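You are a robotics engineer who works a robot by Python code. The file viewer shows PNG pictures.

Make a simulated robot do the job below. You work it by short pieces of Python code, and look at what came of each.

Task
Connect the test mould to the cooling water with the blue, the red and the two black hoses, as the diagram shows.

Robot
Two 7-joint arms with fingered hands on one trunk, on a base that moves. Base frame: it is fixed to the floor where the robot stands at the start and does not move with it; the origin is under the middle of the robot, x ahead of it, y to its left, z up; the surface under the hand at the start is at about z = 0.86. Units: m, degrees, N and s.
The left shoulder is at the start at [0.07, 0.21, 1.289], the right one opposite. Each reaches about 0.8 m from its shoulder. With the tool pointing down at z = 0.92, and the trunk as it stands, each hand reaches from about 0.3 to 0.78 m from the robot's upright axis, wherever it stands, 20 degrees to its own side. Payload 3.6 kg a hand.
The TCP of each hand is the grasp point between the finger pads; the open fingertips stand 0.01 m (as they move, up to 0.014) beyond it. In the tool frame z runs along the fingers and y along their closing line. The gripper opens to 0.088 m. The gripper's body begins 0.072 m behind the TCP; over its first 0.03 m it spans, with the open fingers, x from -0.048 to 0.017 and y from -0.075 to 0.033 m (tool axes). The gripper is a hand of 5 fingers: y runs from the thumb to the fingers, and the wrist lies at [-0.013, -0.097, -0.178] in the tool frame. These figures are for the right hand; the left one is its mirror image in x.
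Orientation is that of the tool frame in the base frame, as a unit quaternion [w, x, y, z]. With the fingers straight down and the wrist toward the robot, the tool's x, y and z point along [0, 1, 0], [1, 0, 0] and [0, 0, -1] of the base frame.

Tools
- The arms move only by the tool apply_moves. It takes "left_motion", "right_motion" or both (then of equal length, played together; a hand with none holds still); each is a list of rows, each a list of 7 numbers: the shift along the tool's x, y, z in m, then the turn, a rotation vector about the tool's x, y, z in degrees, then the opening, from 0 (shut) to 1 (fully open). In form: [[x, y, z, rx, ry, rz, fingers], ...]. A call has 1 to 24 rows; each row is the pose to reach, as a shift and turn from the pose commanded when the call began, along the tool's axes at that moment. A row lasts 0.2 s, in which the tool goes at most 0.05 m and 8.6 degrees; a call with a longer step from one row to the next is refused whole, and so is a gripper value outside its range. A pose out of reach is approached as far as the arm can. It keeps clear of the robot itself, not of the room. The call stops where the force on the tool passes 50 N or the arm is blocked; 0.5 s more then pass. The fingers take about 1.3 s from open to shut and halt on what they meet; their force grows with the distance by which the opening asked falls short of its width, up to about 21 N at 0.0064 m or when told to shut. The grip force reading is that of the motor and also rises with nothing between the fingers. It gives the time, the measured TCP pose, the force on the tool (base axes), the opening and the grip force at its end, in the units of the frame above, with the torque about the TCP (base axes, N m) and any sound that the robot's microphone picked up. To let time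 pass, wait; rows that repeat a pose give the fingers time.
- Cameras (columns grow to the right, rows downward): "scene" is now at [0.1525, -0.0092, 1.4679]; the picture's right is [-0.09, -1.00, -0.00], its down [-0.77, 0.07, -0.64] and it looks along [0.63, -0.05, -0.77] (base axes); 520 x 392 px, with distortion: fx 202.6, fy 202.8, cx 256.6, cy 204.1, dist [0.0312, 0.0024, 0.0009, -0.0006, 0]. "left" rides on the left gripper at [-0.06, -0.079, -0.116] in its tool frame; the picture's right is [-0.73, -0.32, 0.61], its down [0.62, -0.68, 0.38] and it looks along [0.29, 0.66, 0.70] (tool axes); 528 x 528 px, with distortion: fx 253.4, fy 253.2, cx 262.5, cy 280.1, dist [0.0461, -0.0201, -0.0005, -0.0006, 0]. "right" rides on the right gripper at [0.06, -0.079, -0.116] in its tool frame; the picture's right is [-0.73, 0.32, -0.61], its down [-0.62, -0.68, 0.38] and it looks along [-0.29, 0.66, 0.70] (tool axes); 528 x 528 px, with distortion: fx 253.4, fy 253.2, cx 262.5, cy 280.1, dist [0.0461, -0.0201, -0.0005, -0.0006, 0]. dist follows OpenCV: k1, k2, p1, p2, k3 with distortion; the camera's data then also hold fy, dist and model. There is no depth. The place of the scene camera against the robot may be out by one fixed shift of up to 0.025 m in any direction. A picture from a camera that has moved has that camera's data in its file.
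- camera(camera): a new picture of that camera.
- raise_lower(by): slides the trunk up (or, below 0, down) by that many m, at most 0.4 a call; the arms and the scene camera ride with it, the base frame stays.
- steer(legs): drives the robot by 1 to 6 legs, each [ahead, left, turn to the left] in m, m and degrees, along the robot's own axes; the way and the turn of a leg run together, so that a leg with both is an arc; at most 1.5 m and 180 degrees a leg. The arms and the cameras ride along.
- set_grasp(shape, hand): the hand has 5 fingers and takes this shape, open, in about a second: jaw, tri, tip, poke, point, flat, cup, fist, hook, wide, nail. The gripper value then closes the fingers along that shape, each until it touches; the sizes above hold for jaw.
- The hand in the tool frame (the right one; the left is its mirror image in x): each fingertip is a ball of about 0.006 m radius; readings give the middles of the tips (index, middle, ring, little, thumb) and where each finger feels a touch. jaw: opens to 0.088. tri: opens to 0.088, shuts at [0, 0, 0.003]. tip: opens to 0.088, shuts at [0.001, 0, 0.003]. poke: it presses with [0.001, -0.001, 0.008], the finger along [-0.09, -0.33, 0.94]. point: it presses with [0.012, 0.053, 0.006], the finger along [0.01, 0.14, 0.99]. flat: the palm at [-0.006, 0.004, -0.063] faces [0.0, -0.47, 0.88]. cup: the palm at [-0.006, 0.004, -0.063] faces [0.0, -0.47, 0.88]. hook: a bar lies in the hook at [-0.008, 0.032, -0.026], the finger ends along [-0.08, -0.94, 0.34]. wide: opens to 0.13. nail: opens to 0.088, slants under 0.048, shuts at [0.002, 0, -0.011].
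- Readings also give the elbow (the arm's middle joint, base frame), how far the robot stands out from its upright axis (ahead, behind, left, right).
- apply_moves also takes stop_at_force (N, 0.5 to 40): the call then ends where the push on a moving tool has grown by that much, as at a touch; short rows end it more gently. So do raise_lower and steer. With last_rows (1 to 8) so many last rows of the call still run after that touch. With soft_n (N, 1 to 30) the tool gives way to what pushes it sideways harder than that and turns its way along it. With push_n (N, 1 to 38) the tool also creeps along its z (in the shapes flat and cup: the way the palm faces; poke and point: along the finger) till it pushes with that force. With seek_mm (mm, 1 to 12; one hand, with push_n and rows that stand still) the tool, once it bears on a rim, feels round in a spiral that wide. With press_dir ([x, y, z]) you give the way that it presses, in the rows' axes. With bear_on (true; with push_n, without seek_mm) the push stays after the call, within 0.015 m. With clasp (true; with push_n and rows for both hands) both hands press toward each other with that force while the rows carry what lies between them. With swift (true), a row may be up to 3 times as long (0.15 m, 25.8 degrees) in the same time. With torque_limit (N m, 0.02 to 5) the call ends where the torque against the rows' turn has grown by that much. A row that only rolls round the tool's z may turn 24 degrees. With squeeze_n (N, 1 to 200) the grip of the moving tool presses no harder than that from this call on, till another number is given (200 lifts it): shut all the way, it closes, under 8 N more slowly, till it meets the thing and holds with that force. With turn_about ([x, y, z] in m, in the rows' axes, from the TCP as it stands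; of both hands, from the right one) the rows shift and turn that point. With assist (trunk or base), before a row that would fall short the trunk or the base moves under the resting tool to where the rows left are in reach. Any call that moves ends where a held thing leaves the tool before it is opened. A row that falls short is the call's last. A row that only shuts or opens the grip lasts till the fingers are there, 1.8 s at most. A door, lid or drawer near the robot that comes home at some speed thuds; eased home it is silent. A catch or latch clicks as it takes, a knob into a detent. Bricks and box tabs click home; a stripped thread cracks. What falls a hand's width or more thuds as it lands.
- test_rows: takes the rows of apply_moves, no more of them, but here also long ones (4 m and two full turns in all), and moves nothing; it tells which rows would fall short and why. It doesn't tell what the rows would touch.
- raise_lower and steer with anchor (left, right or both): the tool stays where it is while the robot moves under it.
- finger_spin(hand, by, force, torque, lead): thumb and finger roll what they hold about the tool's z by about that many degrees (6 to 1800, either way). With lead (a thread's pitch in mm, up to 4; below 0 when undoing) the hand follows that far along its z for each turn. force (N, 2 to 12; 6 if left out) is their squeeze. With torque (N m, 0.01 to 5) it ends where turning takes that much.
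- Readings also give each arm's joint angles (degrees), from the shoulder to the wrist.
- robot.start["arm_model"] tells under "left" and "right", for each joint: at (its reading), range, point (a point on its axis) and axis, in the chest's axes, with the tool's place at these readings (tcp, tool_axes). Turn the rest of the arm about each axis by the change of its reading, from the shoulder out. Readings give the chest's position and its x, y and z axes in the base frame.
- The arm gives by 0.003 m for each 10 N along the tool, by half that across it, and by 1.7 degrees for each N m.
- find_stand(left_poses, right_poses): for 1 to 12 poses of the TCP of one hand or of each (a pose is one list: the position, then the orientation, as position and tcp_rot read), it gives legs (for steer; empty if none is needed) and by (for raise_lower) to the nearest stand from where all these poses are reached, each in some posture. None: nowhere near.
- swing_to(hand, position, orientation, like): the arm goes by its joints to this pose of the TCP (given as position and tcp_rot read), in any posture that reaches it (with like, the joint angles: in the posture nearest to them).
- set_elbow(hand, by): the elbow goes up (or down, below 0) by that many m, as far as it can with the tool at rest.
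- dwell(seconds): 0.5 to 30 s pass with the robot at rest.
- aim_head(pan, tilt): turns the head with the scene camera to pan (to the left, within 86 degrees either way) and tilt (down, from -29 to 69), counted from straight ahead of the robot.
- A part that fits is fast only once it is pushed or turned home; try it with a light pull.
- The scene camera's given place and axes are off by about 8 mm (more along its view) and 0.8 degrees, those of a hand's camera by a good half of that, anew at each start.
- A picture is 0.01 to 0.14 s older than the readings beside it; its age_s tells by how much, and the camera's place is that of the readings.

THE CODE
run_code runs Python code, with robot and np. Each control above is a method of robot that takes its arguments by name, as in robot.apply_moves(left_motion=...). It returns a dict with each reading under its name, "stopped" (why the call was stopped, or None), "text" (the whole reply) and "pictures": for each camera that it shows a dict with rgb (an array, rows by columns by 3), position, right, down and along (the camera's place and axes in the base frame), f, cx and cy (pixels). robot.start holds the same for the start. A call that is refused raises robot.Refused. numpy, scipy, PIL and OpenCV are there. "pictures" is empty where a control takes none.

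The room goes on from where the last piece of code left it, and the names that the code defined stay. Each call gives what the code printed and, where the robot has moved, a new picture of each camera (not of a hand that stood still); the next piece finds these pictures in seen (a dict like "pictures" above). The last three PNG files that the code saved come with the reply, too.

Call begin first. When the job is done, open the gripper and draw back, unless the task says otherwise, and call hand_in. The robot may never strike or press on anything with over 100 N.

Request:
begin()

```text
The code runs in /workdir/runs/start0.
t: 0.0
left_position: [0.4982, 0.132, 1.2722]
left_tcp_rot: [-0.001, 0.707, 0.707, 0.0]
left_force: [0.3, 0.3, 0.4]
left_ft_torque: [0.0, -0.01, -0.02]
left_grip_width: 0.0878
left_grip_force: 0.1
left_shape: jaw
left_fingertips: [[-0.0057, 0.0491, 0.0021], [0.0095, 0.0496, 0.0032], [0.0233, 0.0505, -0.0002], [0.0365, 0.0481, -0.016], [-0.0003, -0.0506, 0.0009]]
left_joint angles: [123.6, 44.9, -98.7, 114.8, 83.0, -80.9, 70.7]
left_elbow: [0.2675, 0.4067, 1.4181]
right_position: [0.4952, -0.2793, 1.2673]
right_tcp_rot: [0.0, 0.707, 0.707, -0.001]
right_force: [-0.4, 0.8, 1.0]
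right_ft_torque: [-0.02, 0.0, -0.02]
right_grip_width: 0.0873
right_grip_force: 0.1
right_shape: jaw
right_fingertips: [[0.0056, 0.0482, 0.0021], [-0.0089, 0.0495, 0.0025], [-0.0232, 0.0498, -0.0008], [-0.0361, 0.0472, -0.0164], [-0.0004, -0.0503, 0.0014]]
right_joint angles: [-13.0, 131.2, 22.5, 115.1, 102.4, -49.2, 46.2]
right_elbow: [0.1443, -0.4358, 1.4886]
trunk travel left (down, up): [-0.825, 0.115]
robot x, y, heading: [-0.0017, 0.0023, -0.0]
stands out: [0.562, 0.267, 0.471, 0.513]
chest position: [0.0028, -0.0002, 1.2893]
chest axes: [[1.0, 0.0, -0.0024], [0.0, 1.0, 0.0004], [0.0024, -0.0004, 1.0]]
head pan, tilt: [-5.0, 50.3]
at 0 s; pictures: scene, right, left
```

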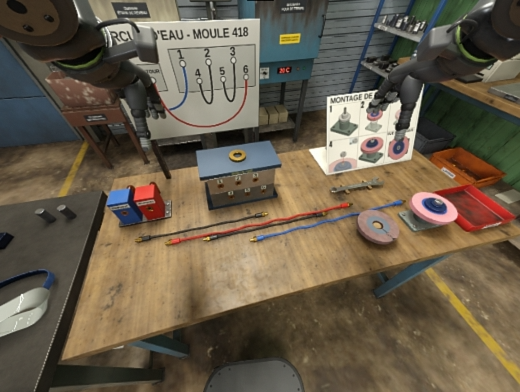

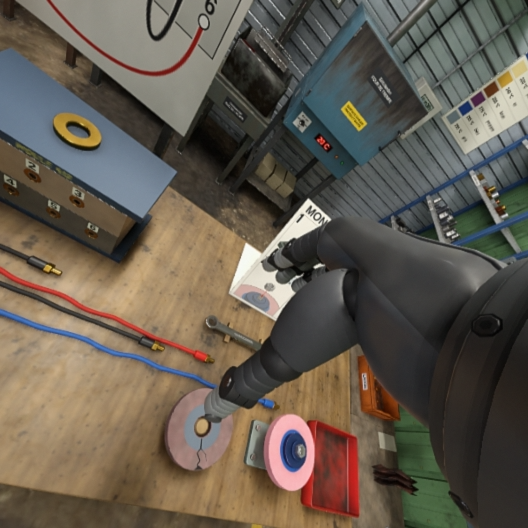

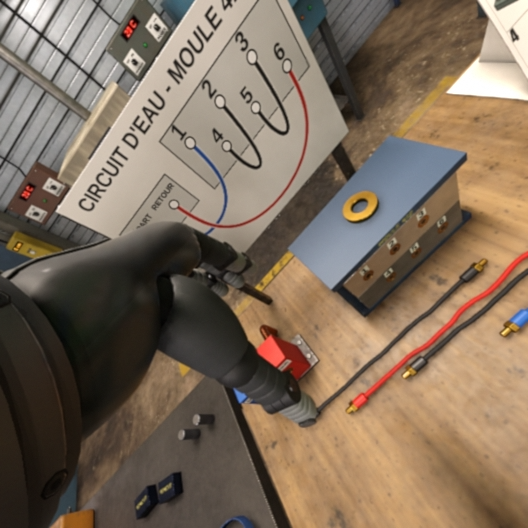

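```python
import numpy as np, cv2
from PIL import Image
s=robot.start
print(s.keys())
for k,p in s['pictures'].items():
    print(k,{a:b for a,b in p.items() if a!='rgb'})
print(s['arm_model'])
def up(img,box,k,name):
    x0,y0,x1,y1=box
    Image.fromarray(img[y0:y1,x0:x1]).resize(((x1-x0)*k,(y1-y0)*k),Image.LANCZOS).save(name)
up(s['pictures']['scene']['rgb'],(90,130,400,260),4,'a.png')
up(s['pictures']['scene']['rgb'],(90,0,330,160),4,'b.png')
up(s['pictures']['left']['rgb'],(220,130,528,430),3,'c.png')
```

```text
dict_keys(['stopped', 'text', 't', 'left_position', 'left_tcp_rot', 'left_force', 'left_ft_torque', 'left_grip_width', 'left_grip_force', 'left_shape', 'left_fingertips', 'left_joint angles', 'left_elbow', 'right_position', 'right_tcp_rot', 'right_force', 'right_ft_torque', 'right_grip_width', 'right_grip_force', 'right_shape', 'right_fingertips', 'right_joint angles', 'right_elbow', 'trunk travel left (down, up)', 'robot x, y, heading', 'stands out', 'chest position', 'chest axes', 'head pan, tilt', 'pictures', 'arm_model'])
scene {'position': array([ 0.1525, -0.0092,  1.4679]), 'right': array([-8.630e-02, -9.963e-01, -2.000e-04]), 'down': array([-0.7684,  0.0667, -0.6364]), 'along': array([ 0.6341, -0.0548, -0.7713]), 'f': 202.6, 'cx': 256.6, 'cy': 204.1, 'fy': 202.8, 'dist': array([ 0.0312,  0.0024,  0.0009, -0.0006,  0.    ]), 'model': 'radial', 'age_s': 0.024}
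right {'position': array([ 0.4166, -0.2184,  1.3847]), 'right': array([ 0.3253, -0.7256,  0.6064]), 'down': array([-0.6812, -0.6246, -0.3819]), 'along': array([ 0.6558, -0.2889, -0.6975]), 'f': 253.4, 'cx': 262.5, 'cy': 280.1, 'fy': 253.2, 'dist': array([ 0.0461, -0.0201, -0.0005, -0.0006,  0.    ]), 'model': 'radial', 'age_s': 0.045}
left {'position': array([0.4197, 0.0725, 1.3895]), 'right': array([-0.3231, -0.725 , -0.6083]), 'down': array([-0.6819,  0.6241, -0.3815]), 'along': array([ 0.6563,  0.2916, -0.6959]), 'f': 253.4, 'cx': 262.5, 'cy': 280.1, 'fy': 253.2, 'dist': array([ 0.0461, -0.0201, -0.0005, -0.0006,  0.    ]), 'model': 'radial', 'age_s': 0.015}
{'left': {'at': [123.64, 44.87, -98.73, 114.78, 83.04, -80.92, 70.66], 'range': [[-66.0, 170.0], [-23.0, 147.0], [-147.0, 147.0], [2.0, 144.0], [-164.0, 164.0], [-81.0, 81.0], [-172.0, 172.0]], 'point': [[0.0669, 0.1428, 0.0003], [0.0669, 0.2108, 0.0002], [0.1211, 0.2757, 0.0365], [0.267, 0.4068, 0.1286], [0.3238, 0.3301, 0.149], [0.3943, 0.1456, 0.1634], [0.4275, 0.1456, 0.1196]], 'axis': [[0.0, -1.0, 0.0004], [-0.5559, 0.0003, 0.8312], [-0.5891, -0.7056, -0.3938], [0.4605, 0.1073, -0.8812], [-0.3559, 0.9317, -0.0725], [-0.7514, -0.3314, -0.5706], [-0.6048, 0.0003, 0.7964]], 'slides': [False, False, False, False, False, False, False], 'tcp': [0.4918, 0.1329, -0.0141], 'tool_axes': [[0.0, 1.0, -0.0004], [1.0, 0.0, 0.0038], [0.0038, -0.0004, -1.0]]}, 'right': {'at': [-12.96, 131.25, 22.5, 115.05, 102.38, -49.2, 46.24], 'range': [[-66.0, 170.0], [-23.0, 147.0], [-147.0, 147.0], [2.0, 144.0], [-164.0, 164.0], [-81.0, 81.0], [-172.0, 172.0]], 'point': [[0.0669, -0.1419, 0.0004], [0.0669, -0.2098, 0.0004], [0.0804, -0.279, 0.0596], [0.1399, -0.4331, 0.1999], [0.2313, -0.3988, 0.1988], [0.3921, -0.2905, 0.1584], [0.4254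, -0.2905, 0.1146]], 'axis': [[0.0, -1.0, 0.0004], [-0.9751, 0.0001, 0.222], [0.1463, -0.7516, 0.6432], [-0.219, 0.6094, 0.762], [0.812, 0.5469, -0.204], [0.5754, -0.6914, 0.4369], [0.6047, 0.0, -0.7965]], 'slides': [False, False, False, False, False, False, False], 'tcp': [0.4896, -0.2779, -0.0191], 'tool_axes': [[-0.0003, 1.0, -0.0003], [1.0, 0.0003, 0.0036], [0.0036, -0.0003, -1.0]]}}
at 0 s; pictures: a.png, b.png, c.png
```

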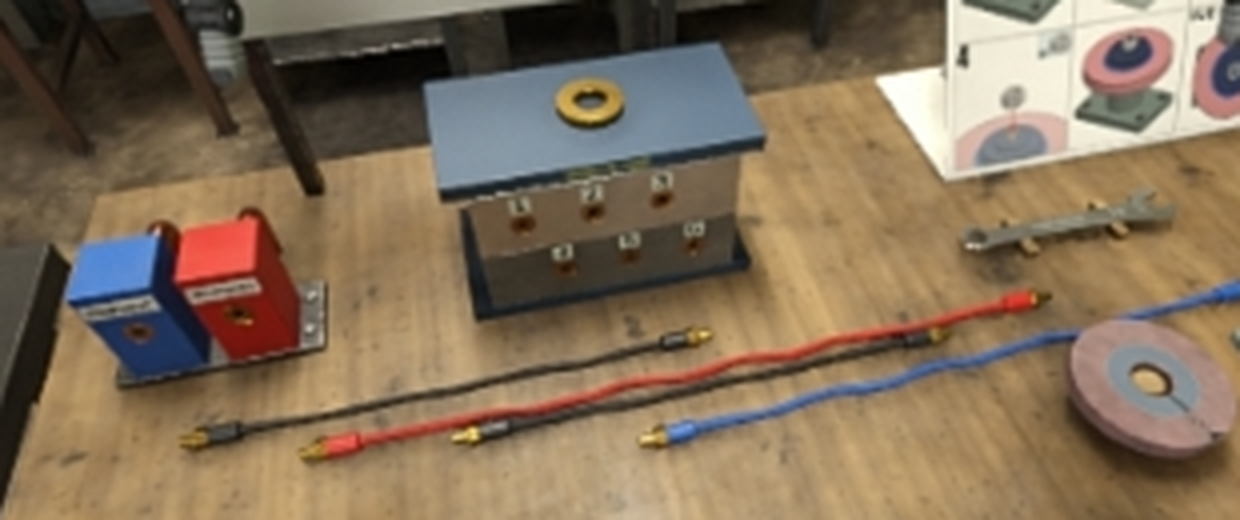

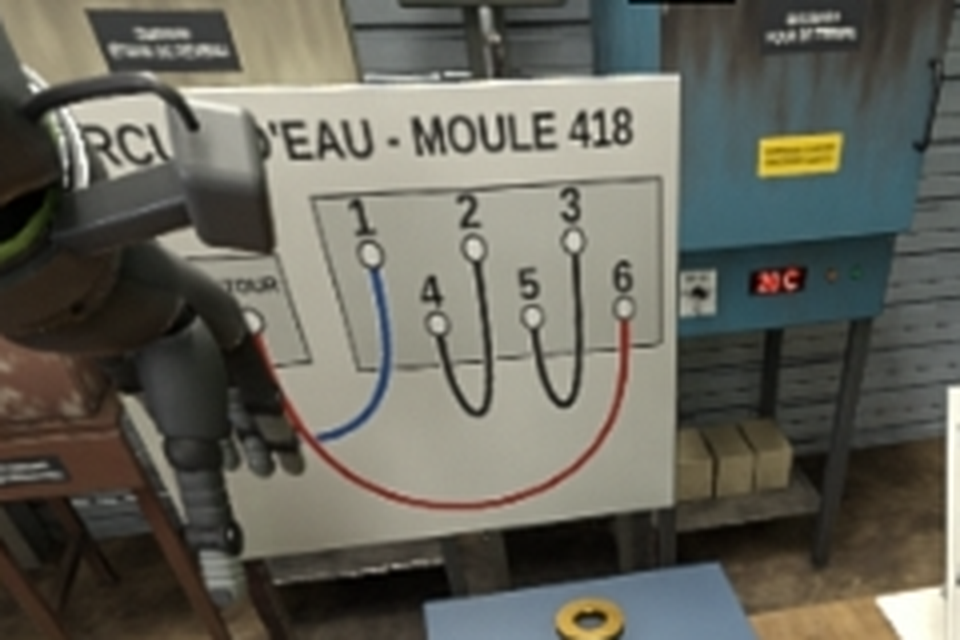

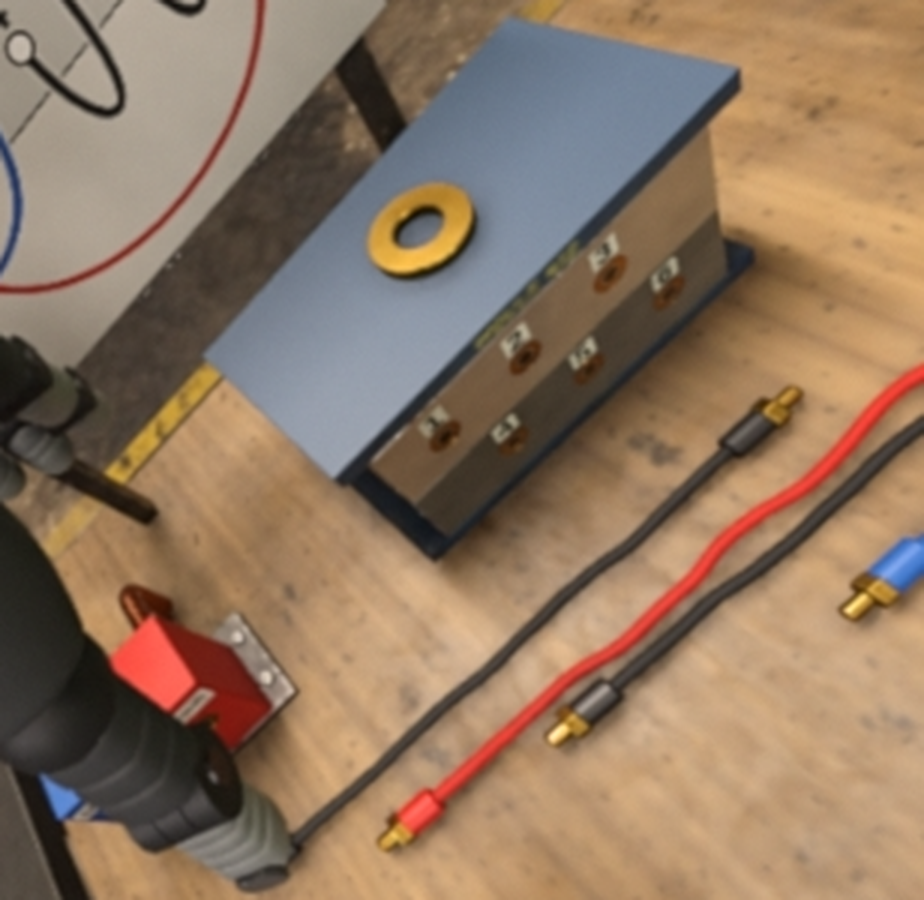

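```python
from scipy.spatial.transform import Rotation as Rot
np.set_printoptions(precision=4,suppress=True,linewidth=150)
def Kd(p):
    return np.array([[p['f'],0,p['cx']],[0,p.get('fy',p['f']),p['cy']],[0,0,1.]]),np.array(p.get('dist',np.zeros(5)),float)
def Rc(p):
    R=np.stack([p['right'],p['down'],p['along']],1)
    u,_,vt=np.linalg.svd(R); return u@vt
def ray(p,uv):
    K,d=Kd(p)
    xy=cv2.undistortPointsIter(np.array([[uv]],float),K,d,None,None,(cv2.TERM_CRITERIA_COUNT|cv2.TERM_CRITERIA_EPS,50,1e-9))[0,0]
    v=Rc(p)@np.array([xy[0],xy[1],1]); return np.array(p['position'],float),v/np.linalg.norm(v)
def onz(p,uv,z):
    o,v=ray(p,uv); return o+v*(z-o[2])/v[2]
def onplane(p,uv,p0,n):
    o,v=ray(p,uv); return o+v*np.dot(np.array(p0)-o,n)/np.dot(v,n)
def proj(p,X):
    K,d=Kd(p); X=np.atleast_2d(np.array(X,float))
    Xc=(X-p['position'])@Rc(p)
    uv=cv2.projectPoints(Xc,np.zeros(3),np.zeros(3),K,d)[0][:,0]
    return uv if len(uv)>1 else uv[0]
def tri(obs):
    A=np.zeros((3,3));b=np.zeros(3);rs=[]
    for p,uv in obs:
        o,v=ray(p,uv);M=np.eye(3)-np.outer(v,v);A+=M;b+=M@o;rs.append((o,M))
    X=np.linalg.solve(A,b)
    return X,[round(float(np.linalg.norm(M@(X-o))),4) for o,M in rs]
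P0=s['pictures']
S,L,R_=P0['scene'],P0['left'],P0['right']
def sa(x,y): return (90+x/4-.5,130+y/4-.5)
def lc(x,y): return (220+x/3-.5,130+y/3-.5)
pts={'1':((522,222),(443,436)),'2':((594,210),(524,357)),'3':((662,197),(609,274)),'4':((565,266),(512,440)),'5':((630,254),(588,369)),'6':((694,244),(668,292)),
'blkA_R':((712,336),(797,392)),'redL':((300,455),(381,843)),'blkB_L':((452,439),(551,741)),'blueL':((640,440),(846,612)),'topFL':((440,190),(336,477)),'topFR':((765,138),(739,68))}
for k,(a,b) in pts.items():
    print(k,*tri([(S,sa(*a)),(L,lc(*b))]))
for k,a in {'blkA_L':(180,441),'blkA_R':(712,336),'redL':(300,455),'redR':(1052,297),'blkB_L':(452,439),'blkB_R':(948,334),'blueL':(640,440),'blueR':(1240,290),'manFL':(118,386),'manFR':(326,347),'mouldFL':(476,318),'mouldFR':(750,266)}.items():
    print(k,onz(S,sa(*a),0.865))
up(R_['rgb'],(0,130,300,430),3,'a.png')
```

```text
1 [0.6538 0.0686 0.9768] [0.0048, 0.0048]
2 [0.6641 0.0081 0.9761] [0.004, 0.004]
3 [ 0.6729 -0.0509  0.9781] [0.0032, 0.0032]
4 [0.6608 0.0385 0.9104] [0.005, 0.005]
5 [ 0.6694 -0.0212  0.9116] [0.0041, 0.0041]
6 [ 0.6824 -0.0826  0.9063] [0.0041, 0.0041]
blkA_R [ 0.6109 -0.0939  0.8542] [0.0046, 0.0046]
redL [0.5197 0.2659 0.846 ] [0.0079, 0.0079]
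blkB_L [0.5194 0.1382 0.8551] [0.0071, 0.0071]
blueL [ 0.5038 -0.0205  0.8575] [0.0062, 0.0062]
topFL [0.6447 0.1253 1.026 ] [0.0052, 0.0052]
topFR [ 0.6907 -0.1406  1.0238] [0.0038, 0.0038]
blkA_L [0.5303 0.3664 0.865 ]
blkA_R [ 0.5996 -0.0885  0.865 ]
redL [0.5077 0.2655 0.865 ]
redR [ 0.6182 -0.4191  0.865 ]
blkB_L [0.5113 0.1425 0.865 ]
blkB_R [ 0.5832 -0.3068  0.865 ]
blueL [ 0.4964 -0.0149  0.865 ]
blueR [ 0.6116 -0.5991  0.865 ]
manFL [0.5913 0.4352 0.865 ]
manFR [0.618  0.2646 0.865 ]
mouldFL [0.64   0.1309 0.865 ]
mouldFR [ 0.6828 -0.1367  0.865 ]
at 0 s; pictures: a.png
```

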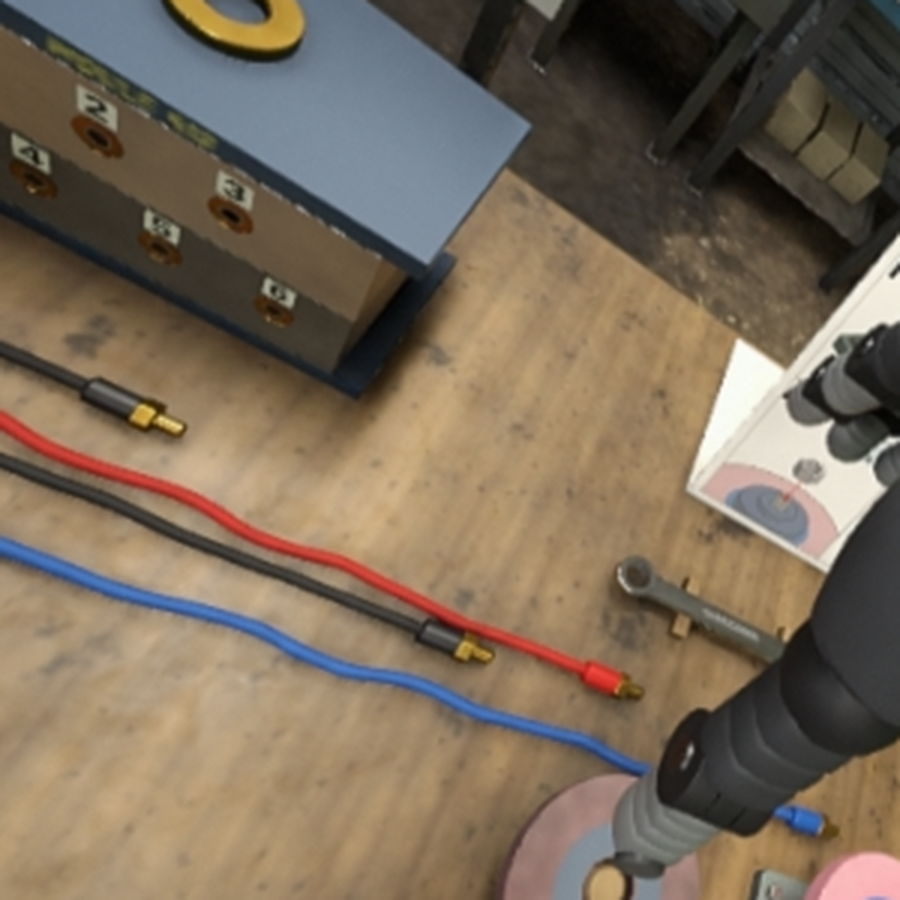

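```python
import time, pickle
last=dict(s)
def q2R(q): return Rot.from_quat([q[1],q[2],q[3],q[0]]).as_matrix()
def R2q(R):
    q=Rot.from_matrix(R).as_quat(); return [float(q[3]),float(q[0]),float(q[1]),float(q[2])]
def rv(axis,deg):
    a=np.array(axis,float); return Rot.from_rotvec(a/np.linalg.norm(a)*np.radians(deg)).as_matrix()
def upd(r):
    for k,v in r.items():
        if k!='pictures': last[k]=v
    return r
def pose(h,r=None):
    r=r or last
    return np.array(r[h+'_position'],float),q2R(r[h+'_tcp_rot'])
grip={'left':1.0,'right':1.0}
def brief(h,r=None):
    r=r or last
    p,R=pose(h,r)
    print(h,'p',p,'F',r[h+'_force'],'T',r[h+'_ft_torque'],'w',r[h+'_grip_width'],'gf',r[h+'_grip_force'],'q',r[h+'_joint angles'],'stop',r.get('stopped'))
def rows_to(h,p1,R1,g=None,step=0.04,astep=7,n=None):
    p0,R0=pose(h)
    if R1 is None: R1=R0
    d=R0.T@(np.array(p1)-p0); w=np.degrees(Rot.from_matrix(R0.T@R1).as_rotvec())
    if n is None: n=int(max(1,np.ceil(np.linalg.norm(d)/step),np.ceil(np.linalg.norm(w)/astep)))
    g=grip[h] if g is None else g
    return [[*map(float,d*i/n),*map(float,w*i/n),float(g)] for i in range(1,n+1)]
def goto(h,p1,R1=None,g=None,step=0.04,astep=7,hold=0,quiet=False,**kw):
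    if R1 is None: R1=pose(h)[1]
    if g is not None: grip[h]=g
    while True:
        rows=rows_to(h,p1,R1,g,step,astep)
        fin=len(rows)+hold<=24
        if fin: rows=rows+[rows[-1]]*hold
        else: rows=rows[:min(20,len(rows)-1)]
        r=upd(robot.apply_moves(**{h+'_motion':rows},**kw))
        if fin or r['stopped']: break
        if 'short' in r['text']: break
    p,R=pose(h)
    e=np.linalg.norm(p-p1); ea=np.degrees(Rot.from_matrix(R.T@R1).magnitude())
    if not quiet: brief(h)
    if e>0.003 or ea>1.5 or r['stopped']: print('  !! err',round(e,4),round(ea,1),r['stopped'])
    return r
def test(h,p1,R1):
    r=robot.test_rows(**{h+'_motion':rows_to(h,p1,R1,step=0.1,astep=15)}); print(r['text']); return r
shots=[]
def cam(c):
    r=robot.camera(camera=c); p=dict(r['pictures'][c]); p['cam']=c
    if c!='scene': p['tool']=pose(c)
    shots.append(p); p['id']=len(shots)-1
    return p
AM=s['arm_model']
def chest(r=None):
    r=r or last
    return np.array(r['chest position']),np.array(r['chest axes']).T
def fk(h,q,ch=None):
    m=AM[h]; R=np.eye(3); t=np.zeros(3); pts=[]
    for i in range(7):
        a=np.array(m['axis'][i]);p=np.array(m['point'][i])
        pts.append(R@p+t)
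        Ri=rv(a,q[i]-m['at'][i]); t=R@(p-Ri@p)+t; R=R@Ri
    P=R@np.array(m['tcp'])+t; T=R@np.array(m['tool_axes']).T
    c,C=ch or chest()
    return c+C@P,C@T,np.array(pts)@C.T+c
print(fk('right',s['right_joint angles'])[:2])
for uv in [(60,362),(520,232),(300,297),(113,178),(108,192)]: print(onz(S,uv,0.855))
print(robot.camera(camera='scene').keys())
```

```text
(array([ 0.4921, -0.2779,  1.2683]), array([[-0.0013,  1.    , -0.0002],
       [ 1.    ,  0.0013,  0.0006],
       [ 0.0006, -0.0002, -1.    ]]))
[0.2242 0.4418 0.855 ]
[ 0.4597 -0.9261  0.855 ]
[ 0.3068 -0.1458  0.855 ]
[0.8555 0.5509 0.855 ]
[0.7722 0.5414 0.855 ]
dict_keys(['stopped', 'text', 'taken', 'pictures'])
at 0 s; pictures: none, as the robot has not moved
```

```python
Rdown=np.array([[0,1,0],[1,0,0],[0,0,-1.]]).T
def ori(yaw=0,pitch=0,th=0):
    # yaw about base z; pitch: fingers tilt toward tool +y ; th: fingers tilt toward tool +x
    return rv([0,0,1],yaw)@Rdown@rv([0,1,0],th)@rv([1,0,0],-pitch)
print(ori(0,20))
test('right',[0.50,-0.14,1.06],ori(20,15)); test('left',[0.46,0.36,1.06],ori(0,15))
```

```text
[[ 0.      0.9397  0.342 ]
 [ 1.      0.      0.    ]
 [ 0.      0.342  -0.9397]]
every row is in reach
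right fingertips at the last pose, as now bent (base frame): [[0.543, -0.118, 1.072], [0.548, -0.13, 1.071], [0.553, -0.144, 1.074], [0.551, -0.158, 1.089], [0.454, -0.155, 1.047]]
every row is in reach
left fingertips at the last pose, as now bent (base frame): [[0.506, 0.355, 1.071], [0.508, 0.369, 1.071], [0.507, 0.383, 1.074], [0.501, 0.396, 1.088], [0.411, 0.36, 1.047]]
at 0 s; pictures: scene
```

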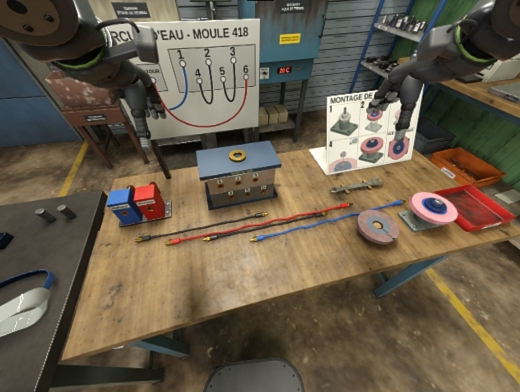

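```python
goto('right',[0.50,-0.14,1.06],ori(20,15)); goto('left',[0.46,0.36,1.06],ori(0,15))
a=cam('right');b=cam('left');c=cam('scene')
print(last['text'])
up(c['rgb'],(90,0,330,160),4,'b.png')
```

```text
right p [ 0.4992 -0.137   1.061 ] F [-0.1, -0.2, -0.1] T [-0.01, -0.01, -0.01] w 0.0881 gf 0.0 q [-62.4, 133.1, 39.7, 129.2, 17.9, -44.2, 102.6] stop None
  !! err 0.0033 0.1 None
left p [0.4929 0.1641 1.2393] F [0.2, -0.7, -0.2] T [0.06, 0.02, -0.02] w 0.0878 gf 0.1 q [128.9, 51.8, -110.3, 122.3, 78.5, -72.7, 72.3] stop stopped in row 3 (left hand): the arm was blocked (forearm on something outside); the commanded pose is now the measured one
  !! err 0.2676 13.0 stopped in row 3 (left hand): the arm was blocked (forearm on something outside); the commanded pose is now the measured one
t: 3.1
left_position: [0.4929, 0.1641, 1.2393]
left_tcp_rot: [0.013, 0.707, 0.707, 0.012]
left_force: [0.2, -0.7, -0.2]
left_ft_torque: [0.06, 0.02, -0.02]
left_grip_width: 0.0878
left_grip_force: 0.1
left_shape: jaw
left_fingertips: [[-0.0057, 0.0491, 0.0021], [0.0095, 0.0496, 0.0032], [0.0233, 0.0505, -0.0002], [0.0365, 0.0481, -0.016], [-0.0003, -0.0506, 0.0009]]
left_joint angles: [128.9, 51.8, -110.3, 122.3, 78.5, -72.7, 72.3]
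left_elbow: [0.241, 0.4333, 1.4142]
right_position: [0.4992, -0.1395, 1.0595]
right_tcp_rot: [0.075, 0.569, 0.812, 0.108]
right_force: [0.3, 0.7, 0.4]
right_ft_torque: [0.01, 0.01, 0.0]
right_grip_width: 0.0881
right_grip_force: 0.2
right_shape: jaw
right_fingertips: [[0.0056, 0.0482, 0.0021], [-0.0089, 0.0495, 0.0025], [-0.0232, 0.0498, -0.0008], [-0.0361, 0.0472, -0.0164], [-0.0004, -0.0503, 0.0014]]
right_joint angles: [-62.6, 133.0, 39.8, 129.2, 17.7, -44.2, 102.7]
right_elbow: [0.2781, -0.4218, 1.3724]
left joints allow a turn about the tool's z of: [110.0, -80.0]
the left forearm leant on something, up to 35 N
trunk travel left (down, up): [-0.825, 0.115]
robot x, y, heading: [-0.0017, 0.0023, -0.0]
stands out: [0.561, 0.267, 0.502, 0.499]
chest position: [0.005, -0.0017, 1.289]
chest axes: [[1.0, -0.0001, -0.0038], [0.0001, 1.0, 0.0016], [0.0038, -0.0016, 1.0]]
head pan, tilt: [-5.0, 50.3]
stops so far: 1
stopped in row 3 (left hand): the arm was blocked (forearm on something outside); the commanded pose is now the measured one
at 3 s; pictures: scene, right, left, b.png
```

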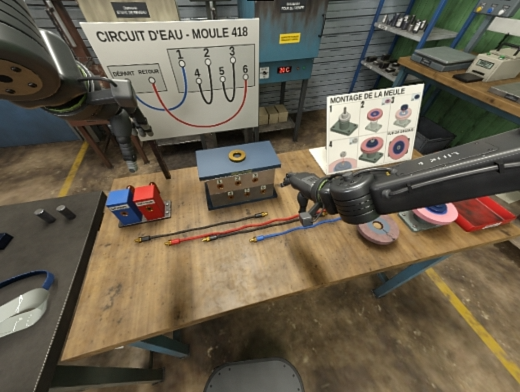

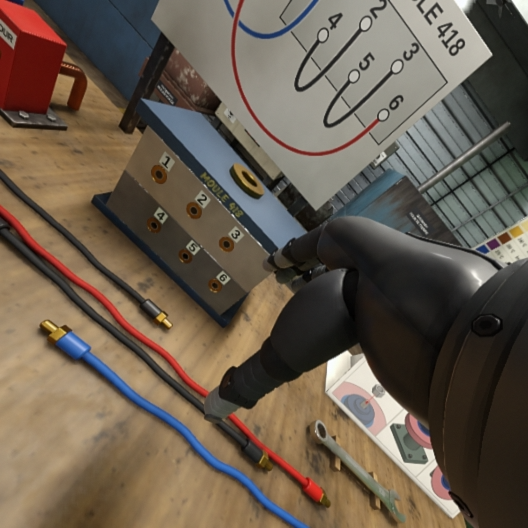

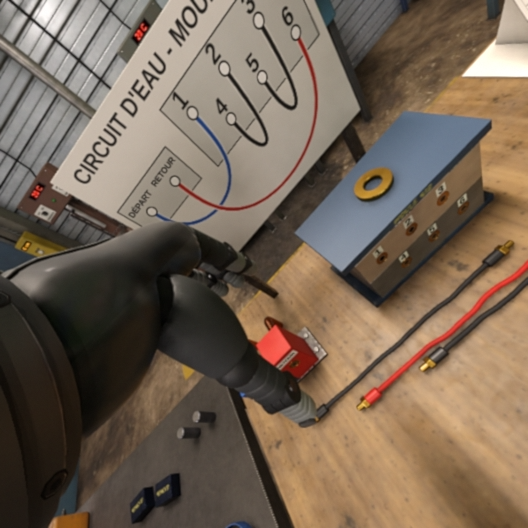

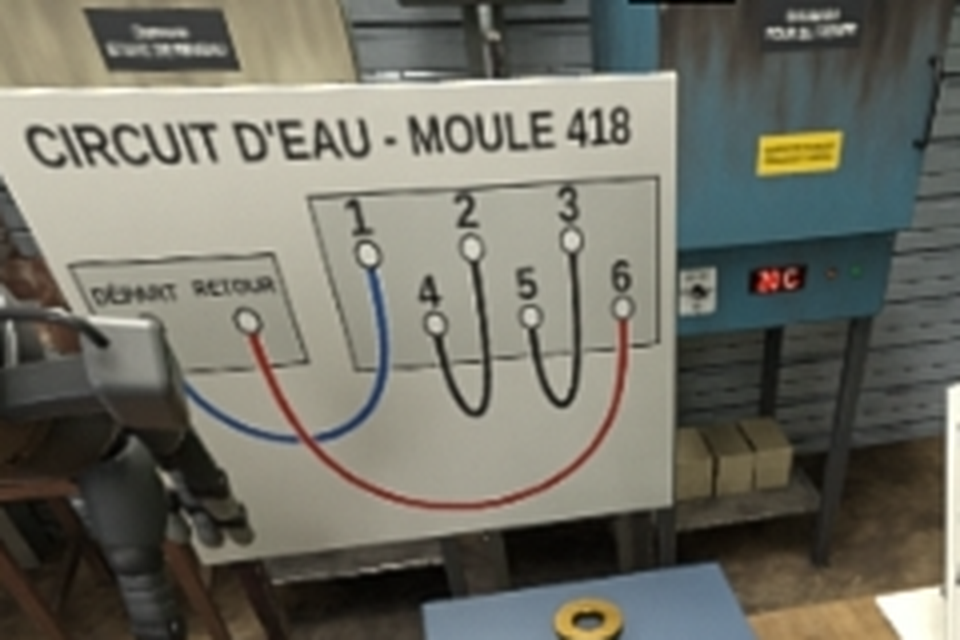

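```python
ims=[]
for pan,tilt in [(45,10),(80,10),(70,45)]:
    upd(robot.aim_head(pan=pan,tilt=tilt)); p=cam('scene'); 
    Image.fromarray(p['rgb']).resize((1040,784),Image.LANCZOS).save(f'h{len(ims)}.png'); ims.append(p)
print(fk('left',last['left_joint angles'])[2])
```

```text
[[0.0723 0.1408 1.2892]
 [0.0723 0.2088 1.2892]
 [0.1165 0.2811 1.325 ]
 [0.2427 0.4331 1.414 ]
 [0.3052 0.3586 1.4224]
 [0.3867 0.1784 1.4134]
 [0.4214 0.1784 1.3707]]
at 8 s; pictures: scene, h0.png, h1.png, h2.png
```

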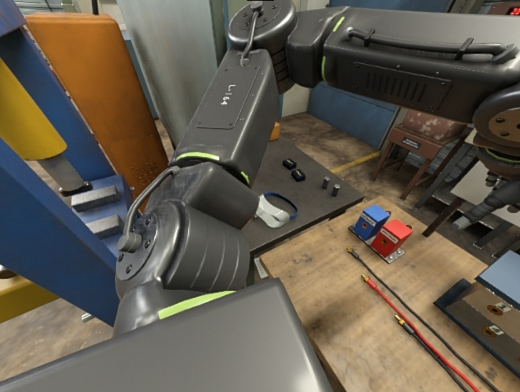

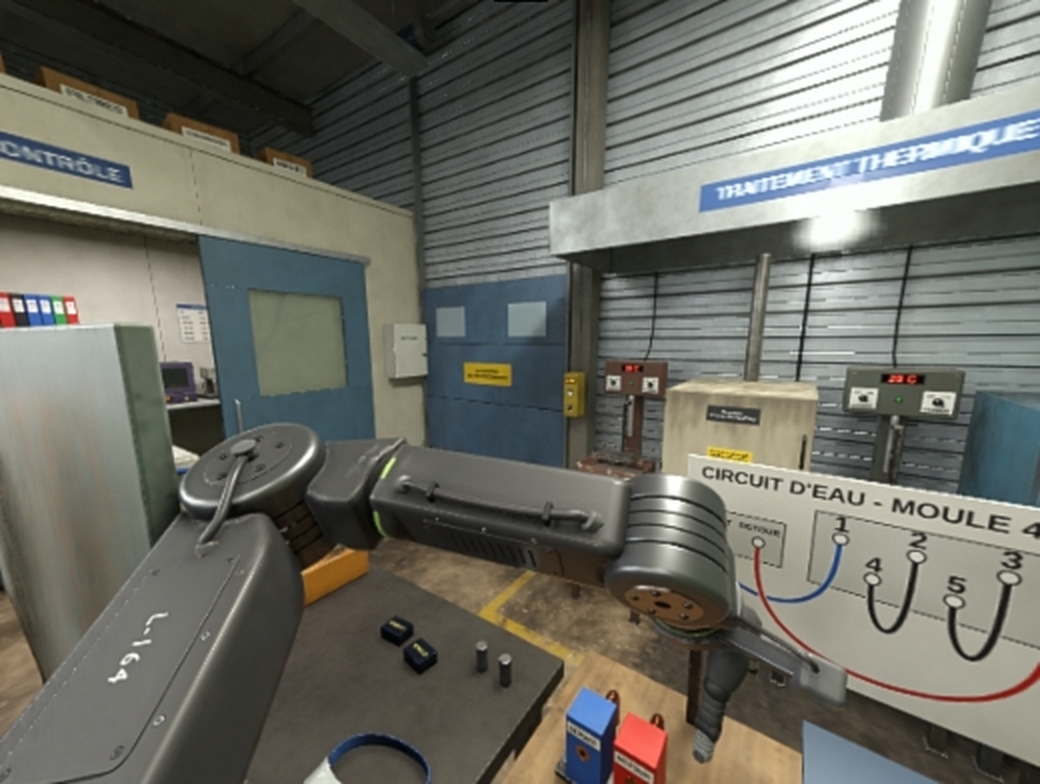

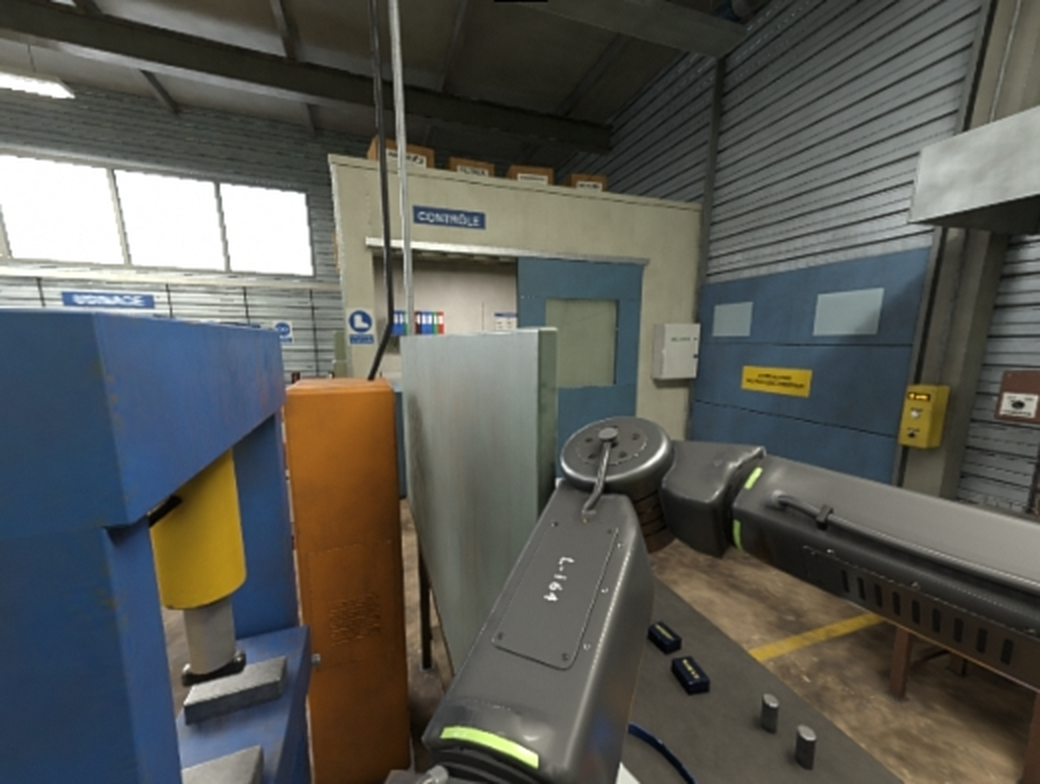

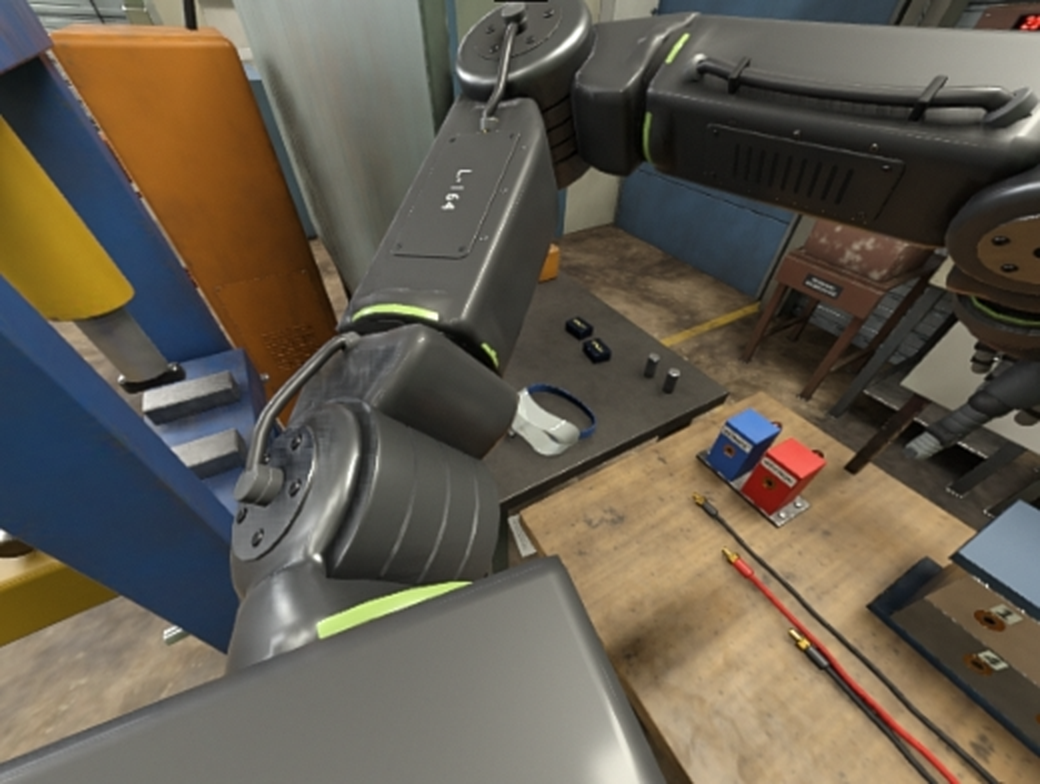

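```python
goto('left',[0.498,0.12,1.26],ori(0,0))
print(last['left_elbow'])
for i,(pan,tilt) in enumerate([(-80,35),(-40,65),(30,69)]):
    upd(robot.aim_head(pan=pan,tilt=tilt)); p=cam('scene'); 
    Image.fromarray(p['rgb']).resize((1040,784),Image.LANCZOS).save(f'h{i}.png'); ims.append(p)
for uv in [(537,333),(556,328),(401,337)]:
    print(ray(ims[1],(uv[0]/2,uv[1]/2)))
for uv in [(725,395),(505,503),(520,515),(560,270)]:
    print(onz(ims[2],(uv[0]/2,uv[1]/2),0.87))
```

```text
left p [0.4972 0.1212 1.2601] F [0.5, 0.1, 0.2] T [0.0, 0.01, 0.02] w 0.0878 gf 0.0 q [135.2, 40.4, -114.7, 116.0, 86.9, -70.1, 74.7] stop None
[0.2519, 0.3886, 1.4606]
(array([0.0787, 0.1231, 1.5521]), array([0.2314, 0.9728, 0.011 ]))
(array([0.0787, 0.1231, 1.5521]), array([0.2754, 0.9611, 0.0225]))
(array([0.0787, 0.1231, 1.5521]), array([-0.0894,  0.996 ,  0.0025]))
[0.7434 0.551  0.87  ]
[0.2058 0.4596 0.87  ]
[0.2219 0.4293 0.87  ]
[0.6526 1.2094 0.87  ]
at 15 s; pictures: scene, left, h0.png, h1.png, h2.png
```

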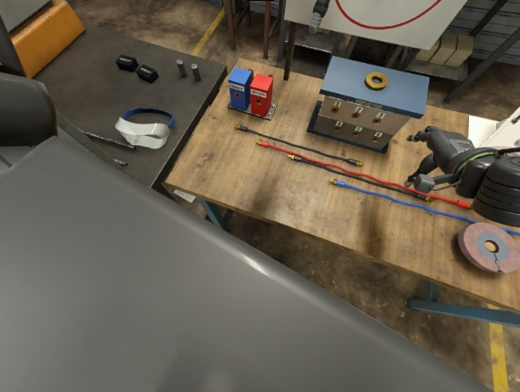

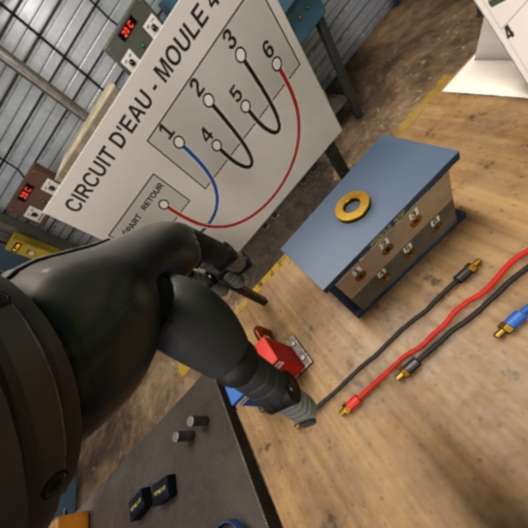

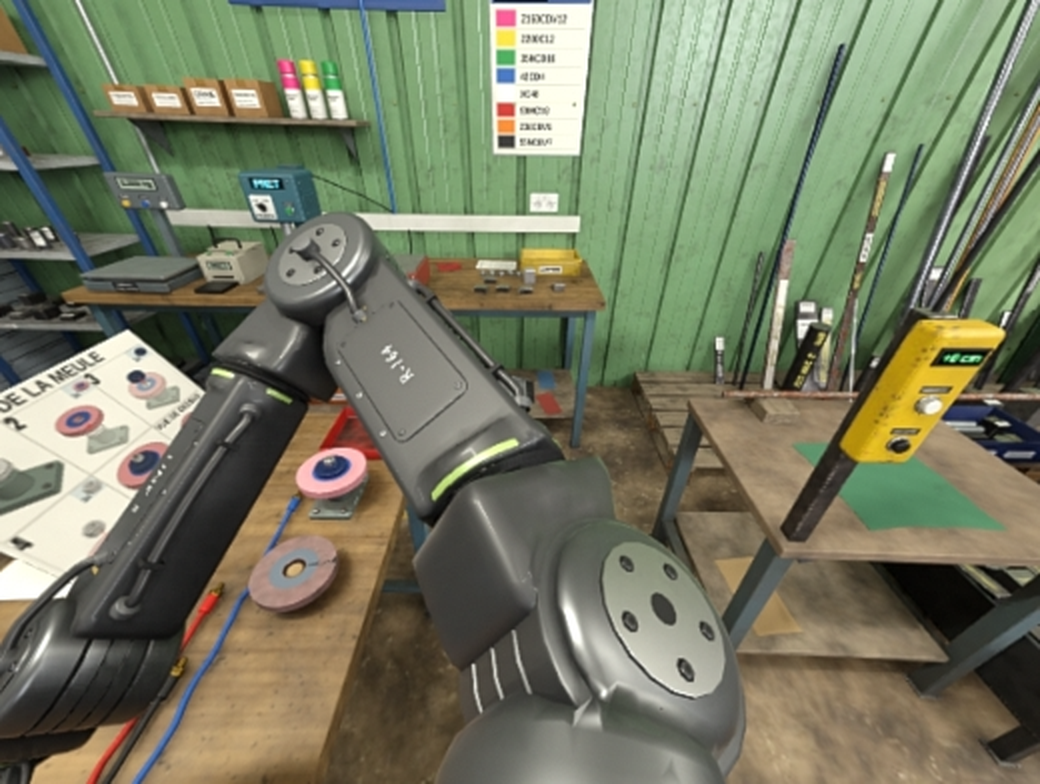

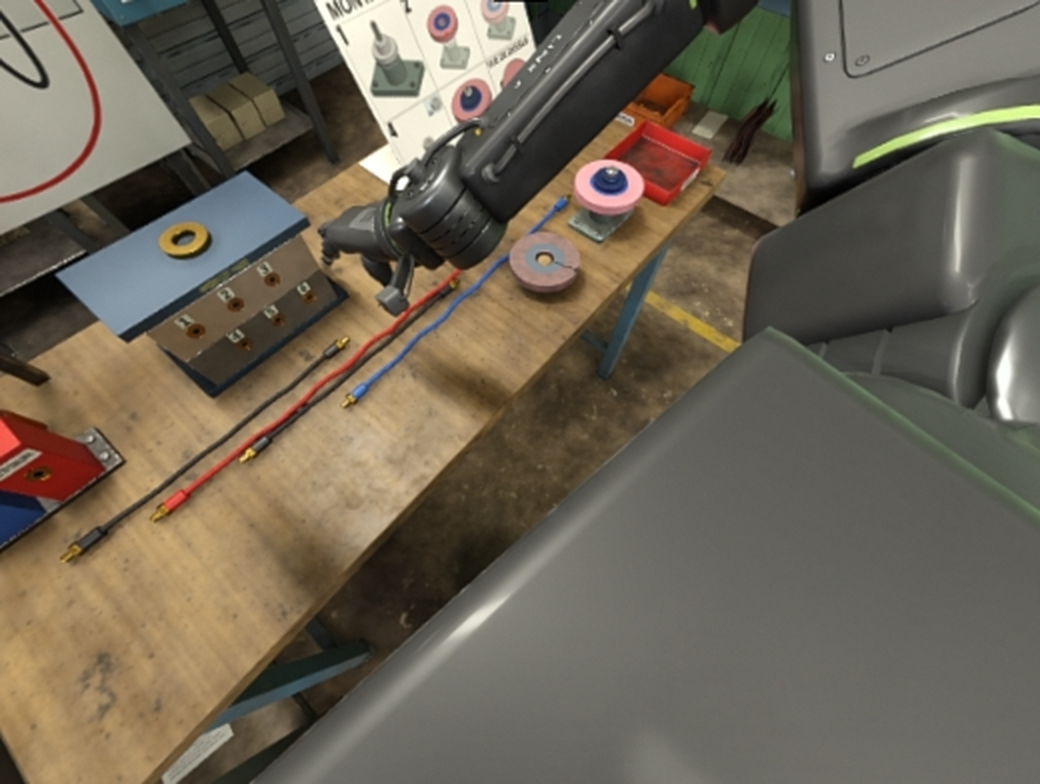

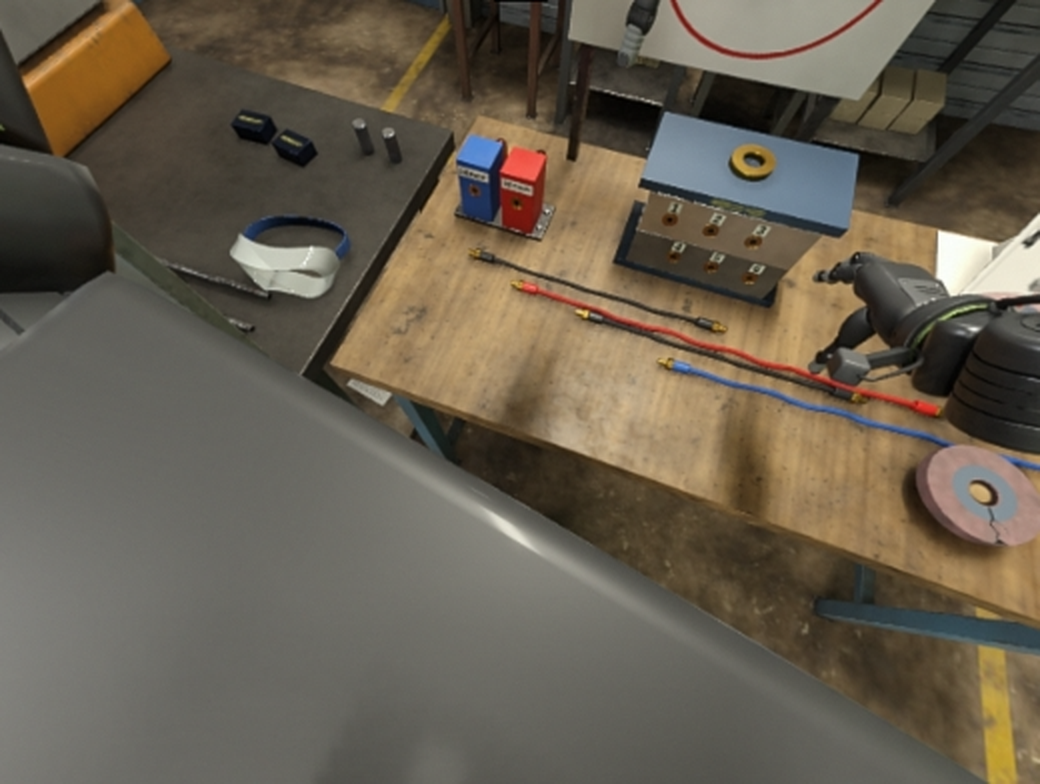

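```python
from scipy.optimize import least_squares
print('post',onz(ims[3],(795/2,535/2),0.8),onz(ims[3],(690/2,402/2),0.8),onz(ims[3],(778/2,556/2),0.8))
LO=np.array(AM['left']['range'])[:,0];HI=np.array(AM['left']['range'])[:,1]
def _rot(a,t):
    K=np.array([[0,-a[2],a[1]],[a[2],0,-a[0]],[-a[1],a[0],0]]); return np.eye(3)+np.sin(t)*K+(1-np.cos(t))*K@K
AMn={h:dict(ax=[np.array(a)/np.linalg.norm(a) for a in AM[h]['axis']],pt=np.array(AM[h]['point']),at=np.array(AM[h]['at']),tcp=np.array(AM[h]['tcp']),T=np.array(AM[h]['tool_axes']).T) for h in AM}
def fkj(h,q,ch):
    m=AMn[h];R=np.eye(3);t=np.zeros(3);pts=[];axs=[]
    for i in range(7):
        p=m['pt'][i];pts.append(R@p+t);axs.append(R@m['ax'][i])
        Ri=_rot(m['ax'][i],np.radians(q[i]-m['at'][i]));t=R@(p-Ri@p)+t;R=R@Ri
    c,C=ch
    return c+C@(R@m['tcp']+t),C@R@m['T'],np.array(pts)@C.T+c,np.array(axs)@C.T
def ik(h,P,R,q0,ch=None,it=80):
    ch=ch or chest(); q=np.array(q0,float)
    for _ in range(it):
        p,T,pts,axs=fkj(h,q,ch)
        e=np.r_[P-p,0.3*Rot.from_matrix(R@T.T).as_rotvec()]
        if np.linalg.norm(e)<3e-4: return q,pts
        J=np.vstack([np.cross(axs,p-pts).T,0.3*axs.T])
        dq=J.T@np.linalg.solve(J@J.T+1e-3*np.eye(6),e)
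        dq*=min(1,0.5/np.abs(dq).max())
        q=np.clip(q+np.degrees(dq),LO,HI)
    return None,None
rng=np.random.default_rng(0)
def sols(h,P,R,ch=None,n=40):
    out=[]
    for _ in range(n):
        q,pts=ik(h,np.array(P,float),R,rng.uniform(LO,HI),ch)
        if q is not None: out.append((float(np.min(np.minimum(q-LO,HI-q))),q,pts))
    out.sort(key=lambda x:-x[0]); return out
def show(h,P,R,ch=None,k=4,n=40):
    o=sols(h,P,R,ch,n); print(h,np.round(P,3),len(o))
    for m,q,pts in o[:k]: print('   m%.0f'%m,np.round(q),'elb',np.round(pts[3],2),'wr',np.round(pts[5],2))
t=time.time()
show('left',[0.60,-0.07,0.865],ori(10,0,-15))
show('left',[0.65,-0.085,0.91],ori(100,0,-15))
show('left',[0.65,-0.085,0.91],rv([.985,.172,0],-30)@ori(100,0,-15))
show('left',[0.65,-0.085,0.91],rv([.985,.172,0],30)@ori(100,0,-15))
show('right',[0.52,0.12,0.865],ori(10,0,15))
show('right',[0.63,0.035,0.91],ori(-80,0,15))
show('right',[0.63,0.035,0.91],rv([.985,.172,0],30)@ori(-80,0,15))
show('right',[0.58,0.38,0.93],rv([.985,.172,0],30)@ori(-80,0,15))
print(time.time()-t)
```

```text
post [-0.4022 -0.7527  0.8   ] [-0.2791 -1.2234  0.8   ] [-0.3509 -0.6928  0.8   ]
left [ 0.6   -0.07   0.865] 12
   m25 [ 56.   2. -84.  58.  22. -54.  90.] elb [0.33 0.19 1.12] wr [ 0.49 -0.03  1.03]
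   m21 [  75.   -2. -121.   58. -138.   43.  -68.] elb [0.36 0.18 1.19] wr [ 0.49 -0.03  1.03]
   m19 [  77.   -4. -127.   58.   46.  -40.  117.] elb [0.36 0.17 1.21] wr [ 0.49 -0.03  1.03]
   m14 [  80.   -6. -133.   58. -131.   38.  -60.] elb [0.36 0.16 1.22] wr [ 0.49 -0.03  1.03]
left [ 0.65  -0.085  0.91 ] 0
left [ 0.65  -0.085  0.91 ] 0
left [ 0.65  -0.085  0.91 ] 0
right [0.52  0.12  0.865] 10
   m25 [ 41.   3. -69.  74.  14. -56.  64.] elb [ 0.28 -0.2   1.06] wr [0.43 0.05 1.03]
   m25 [ 40.   3. -68.  74.  14. -56.  63.] elb [ 0.28 -0.2   1.06] wr [0.43 0.05 1.03]
   m20 [ 31.  -3. -52.  74.   6. -58.  50.] elb [ 0.24 -0.17  1.04] wr [0.43 0.05 1.03]
   m15 [  69.    3. -112.   74. -149.   44.  -80.] elb [ 0.35 -0.2   1.17] wr [0.43 0.05 1.03]
right [0.63  0.035 0.91 ] 0
right [0.63  0.035 0.91 ] 12
   m16 [  75.   -6. -107.   38. -102.   65.  -40.] elb [ 0.36 -0.15  1.21] wr [0.57 0.02 1.1 ]
   m16 [  78.   -7. -114.   38.  -95.   62.  -40.] elb [ 0.36 -0.15  1.21] wr [0.57 0.02 1.1 ]
   m15 [  79.   -8. -119.   38.   90.  -60.  140.] elb [ 0.36 -0.14  1.22] wr [0.57 0.02 1.1 ]
   m15 [  74.   -6. -103.   38. -105.   66.  -41.] elb [ 0.36 -0.15  1.2 ] wr [0.57 0.02 1.1 ]
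right [0.58 0.38 0.93] 0
5.11262321472168
at 15 s; pictures: none, as the robot has not moved
```

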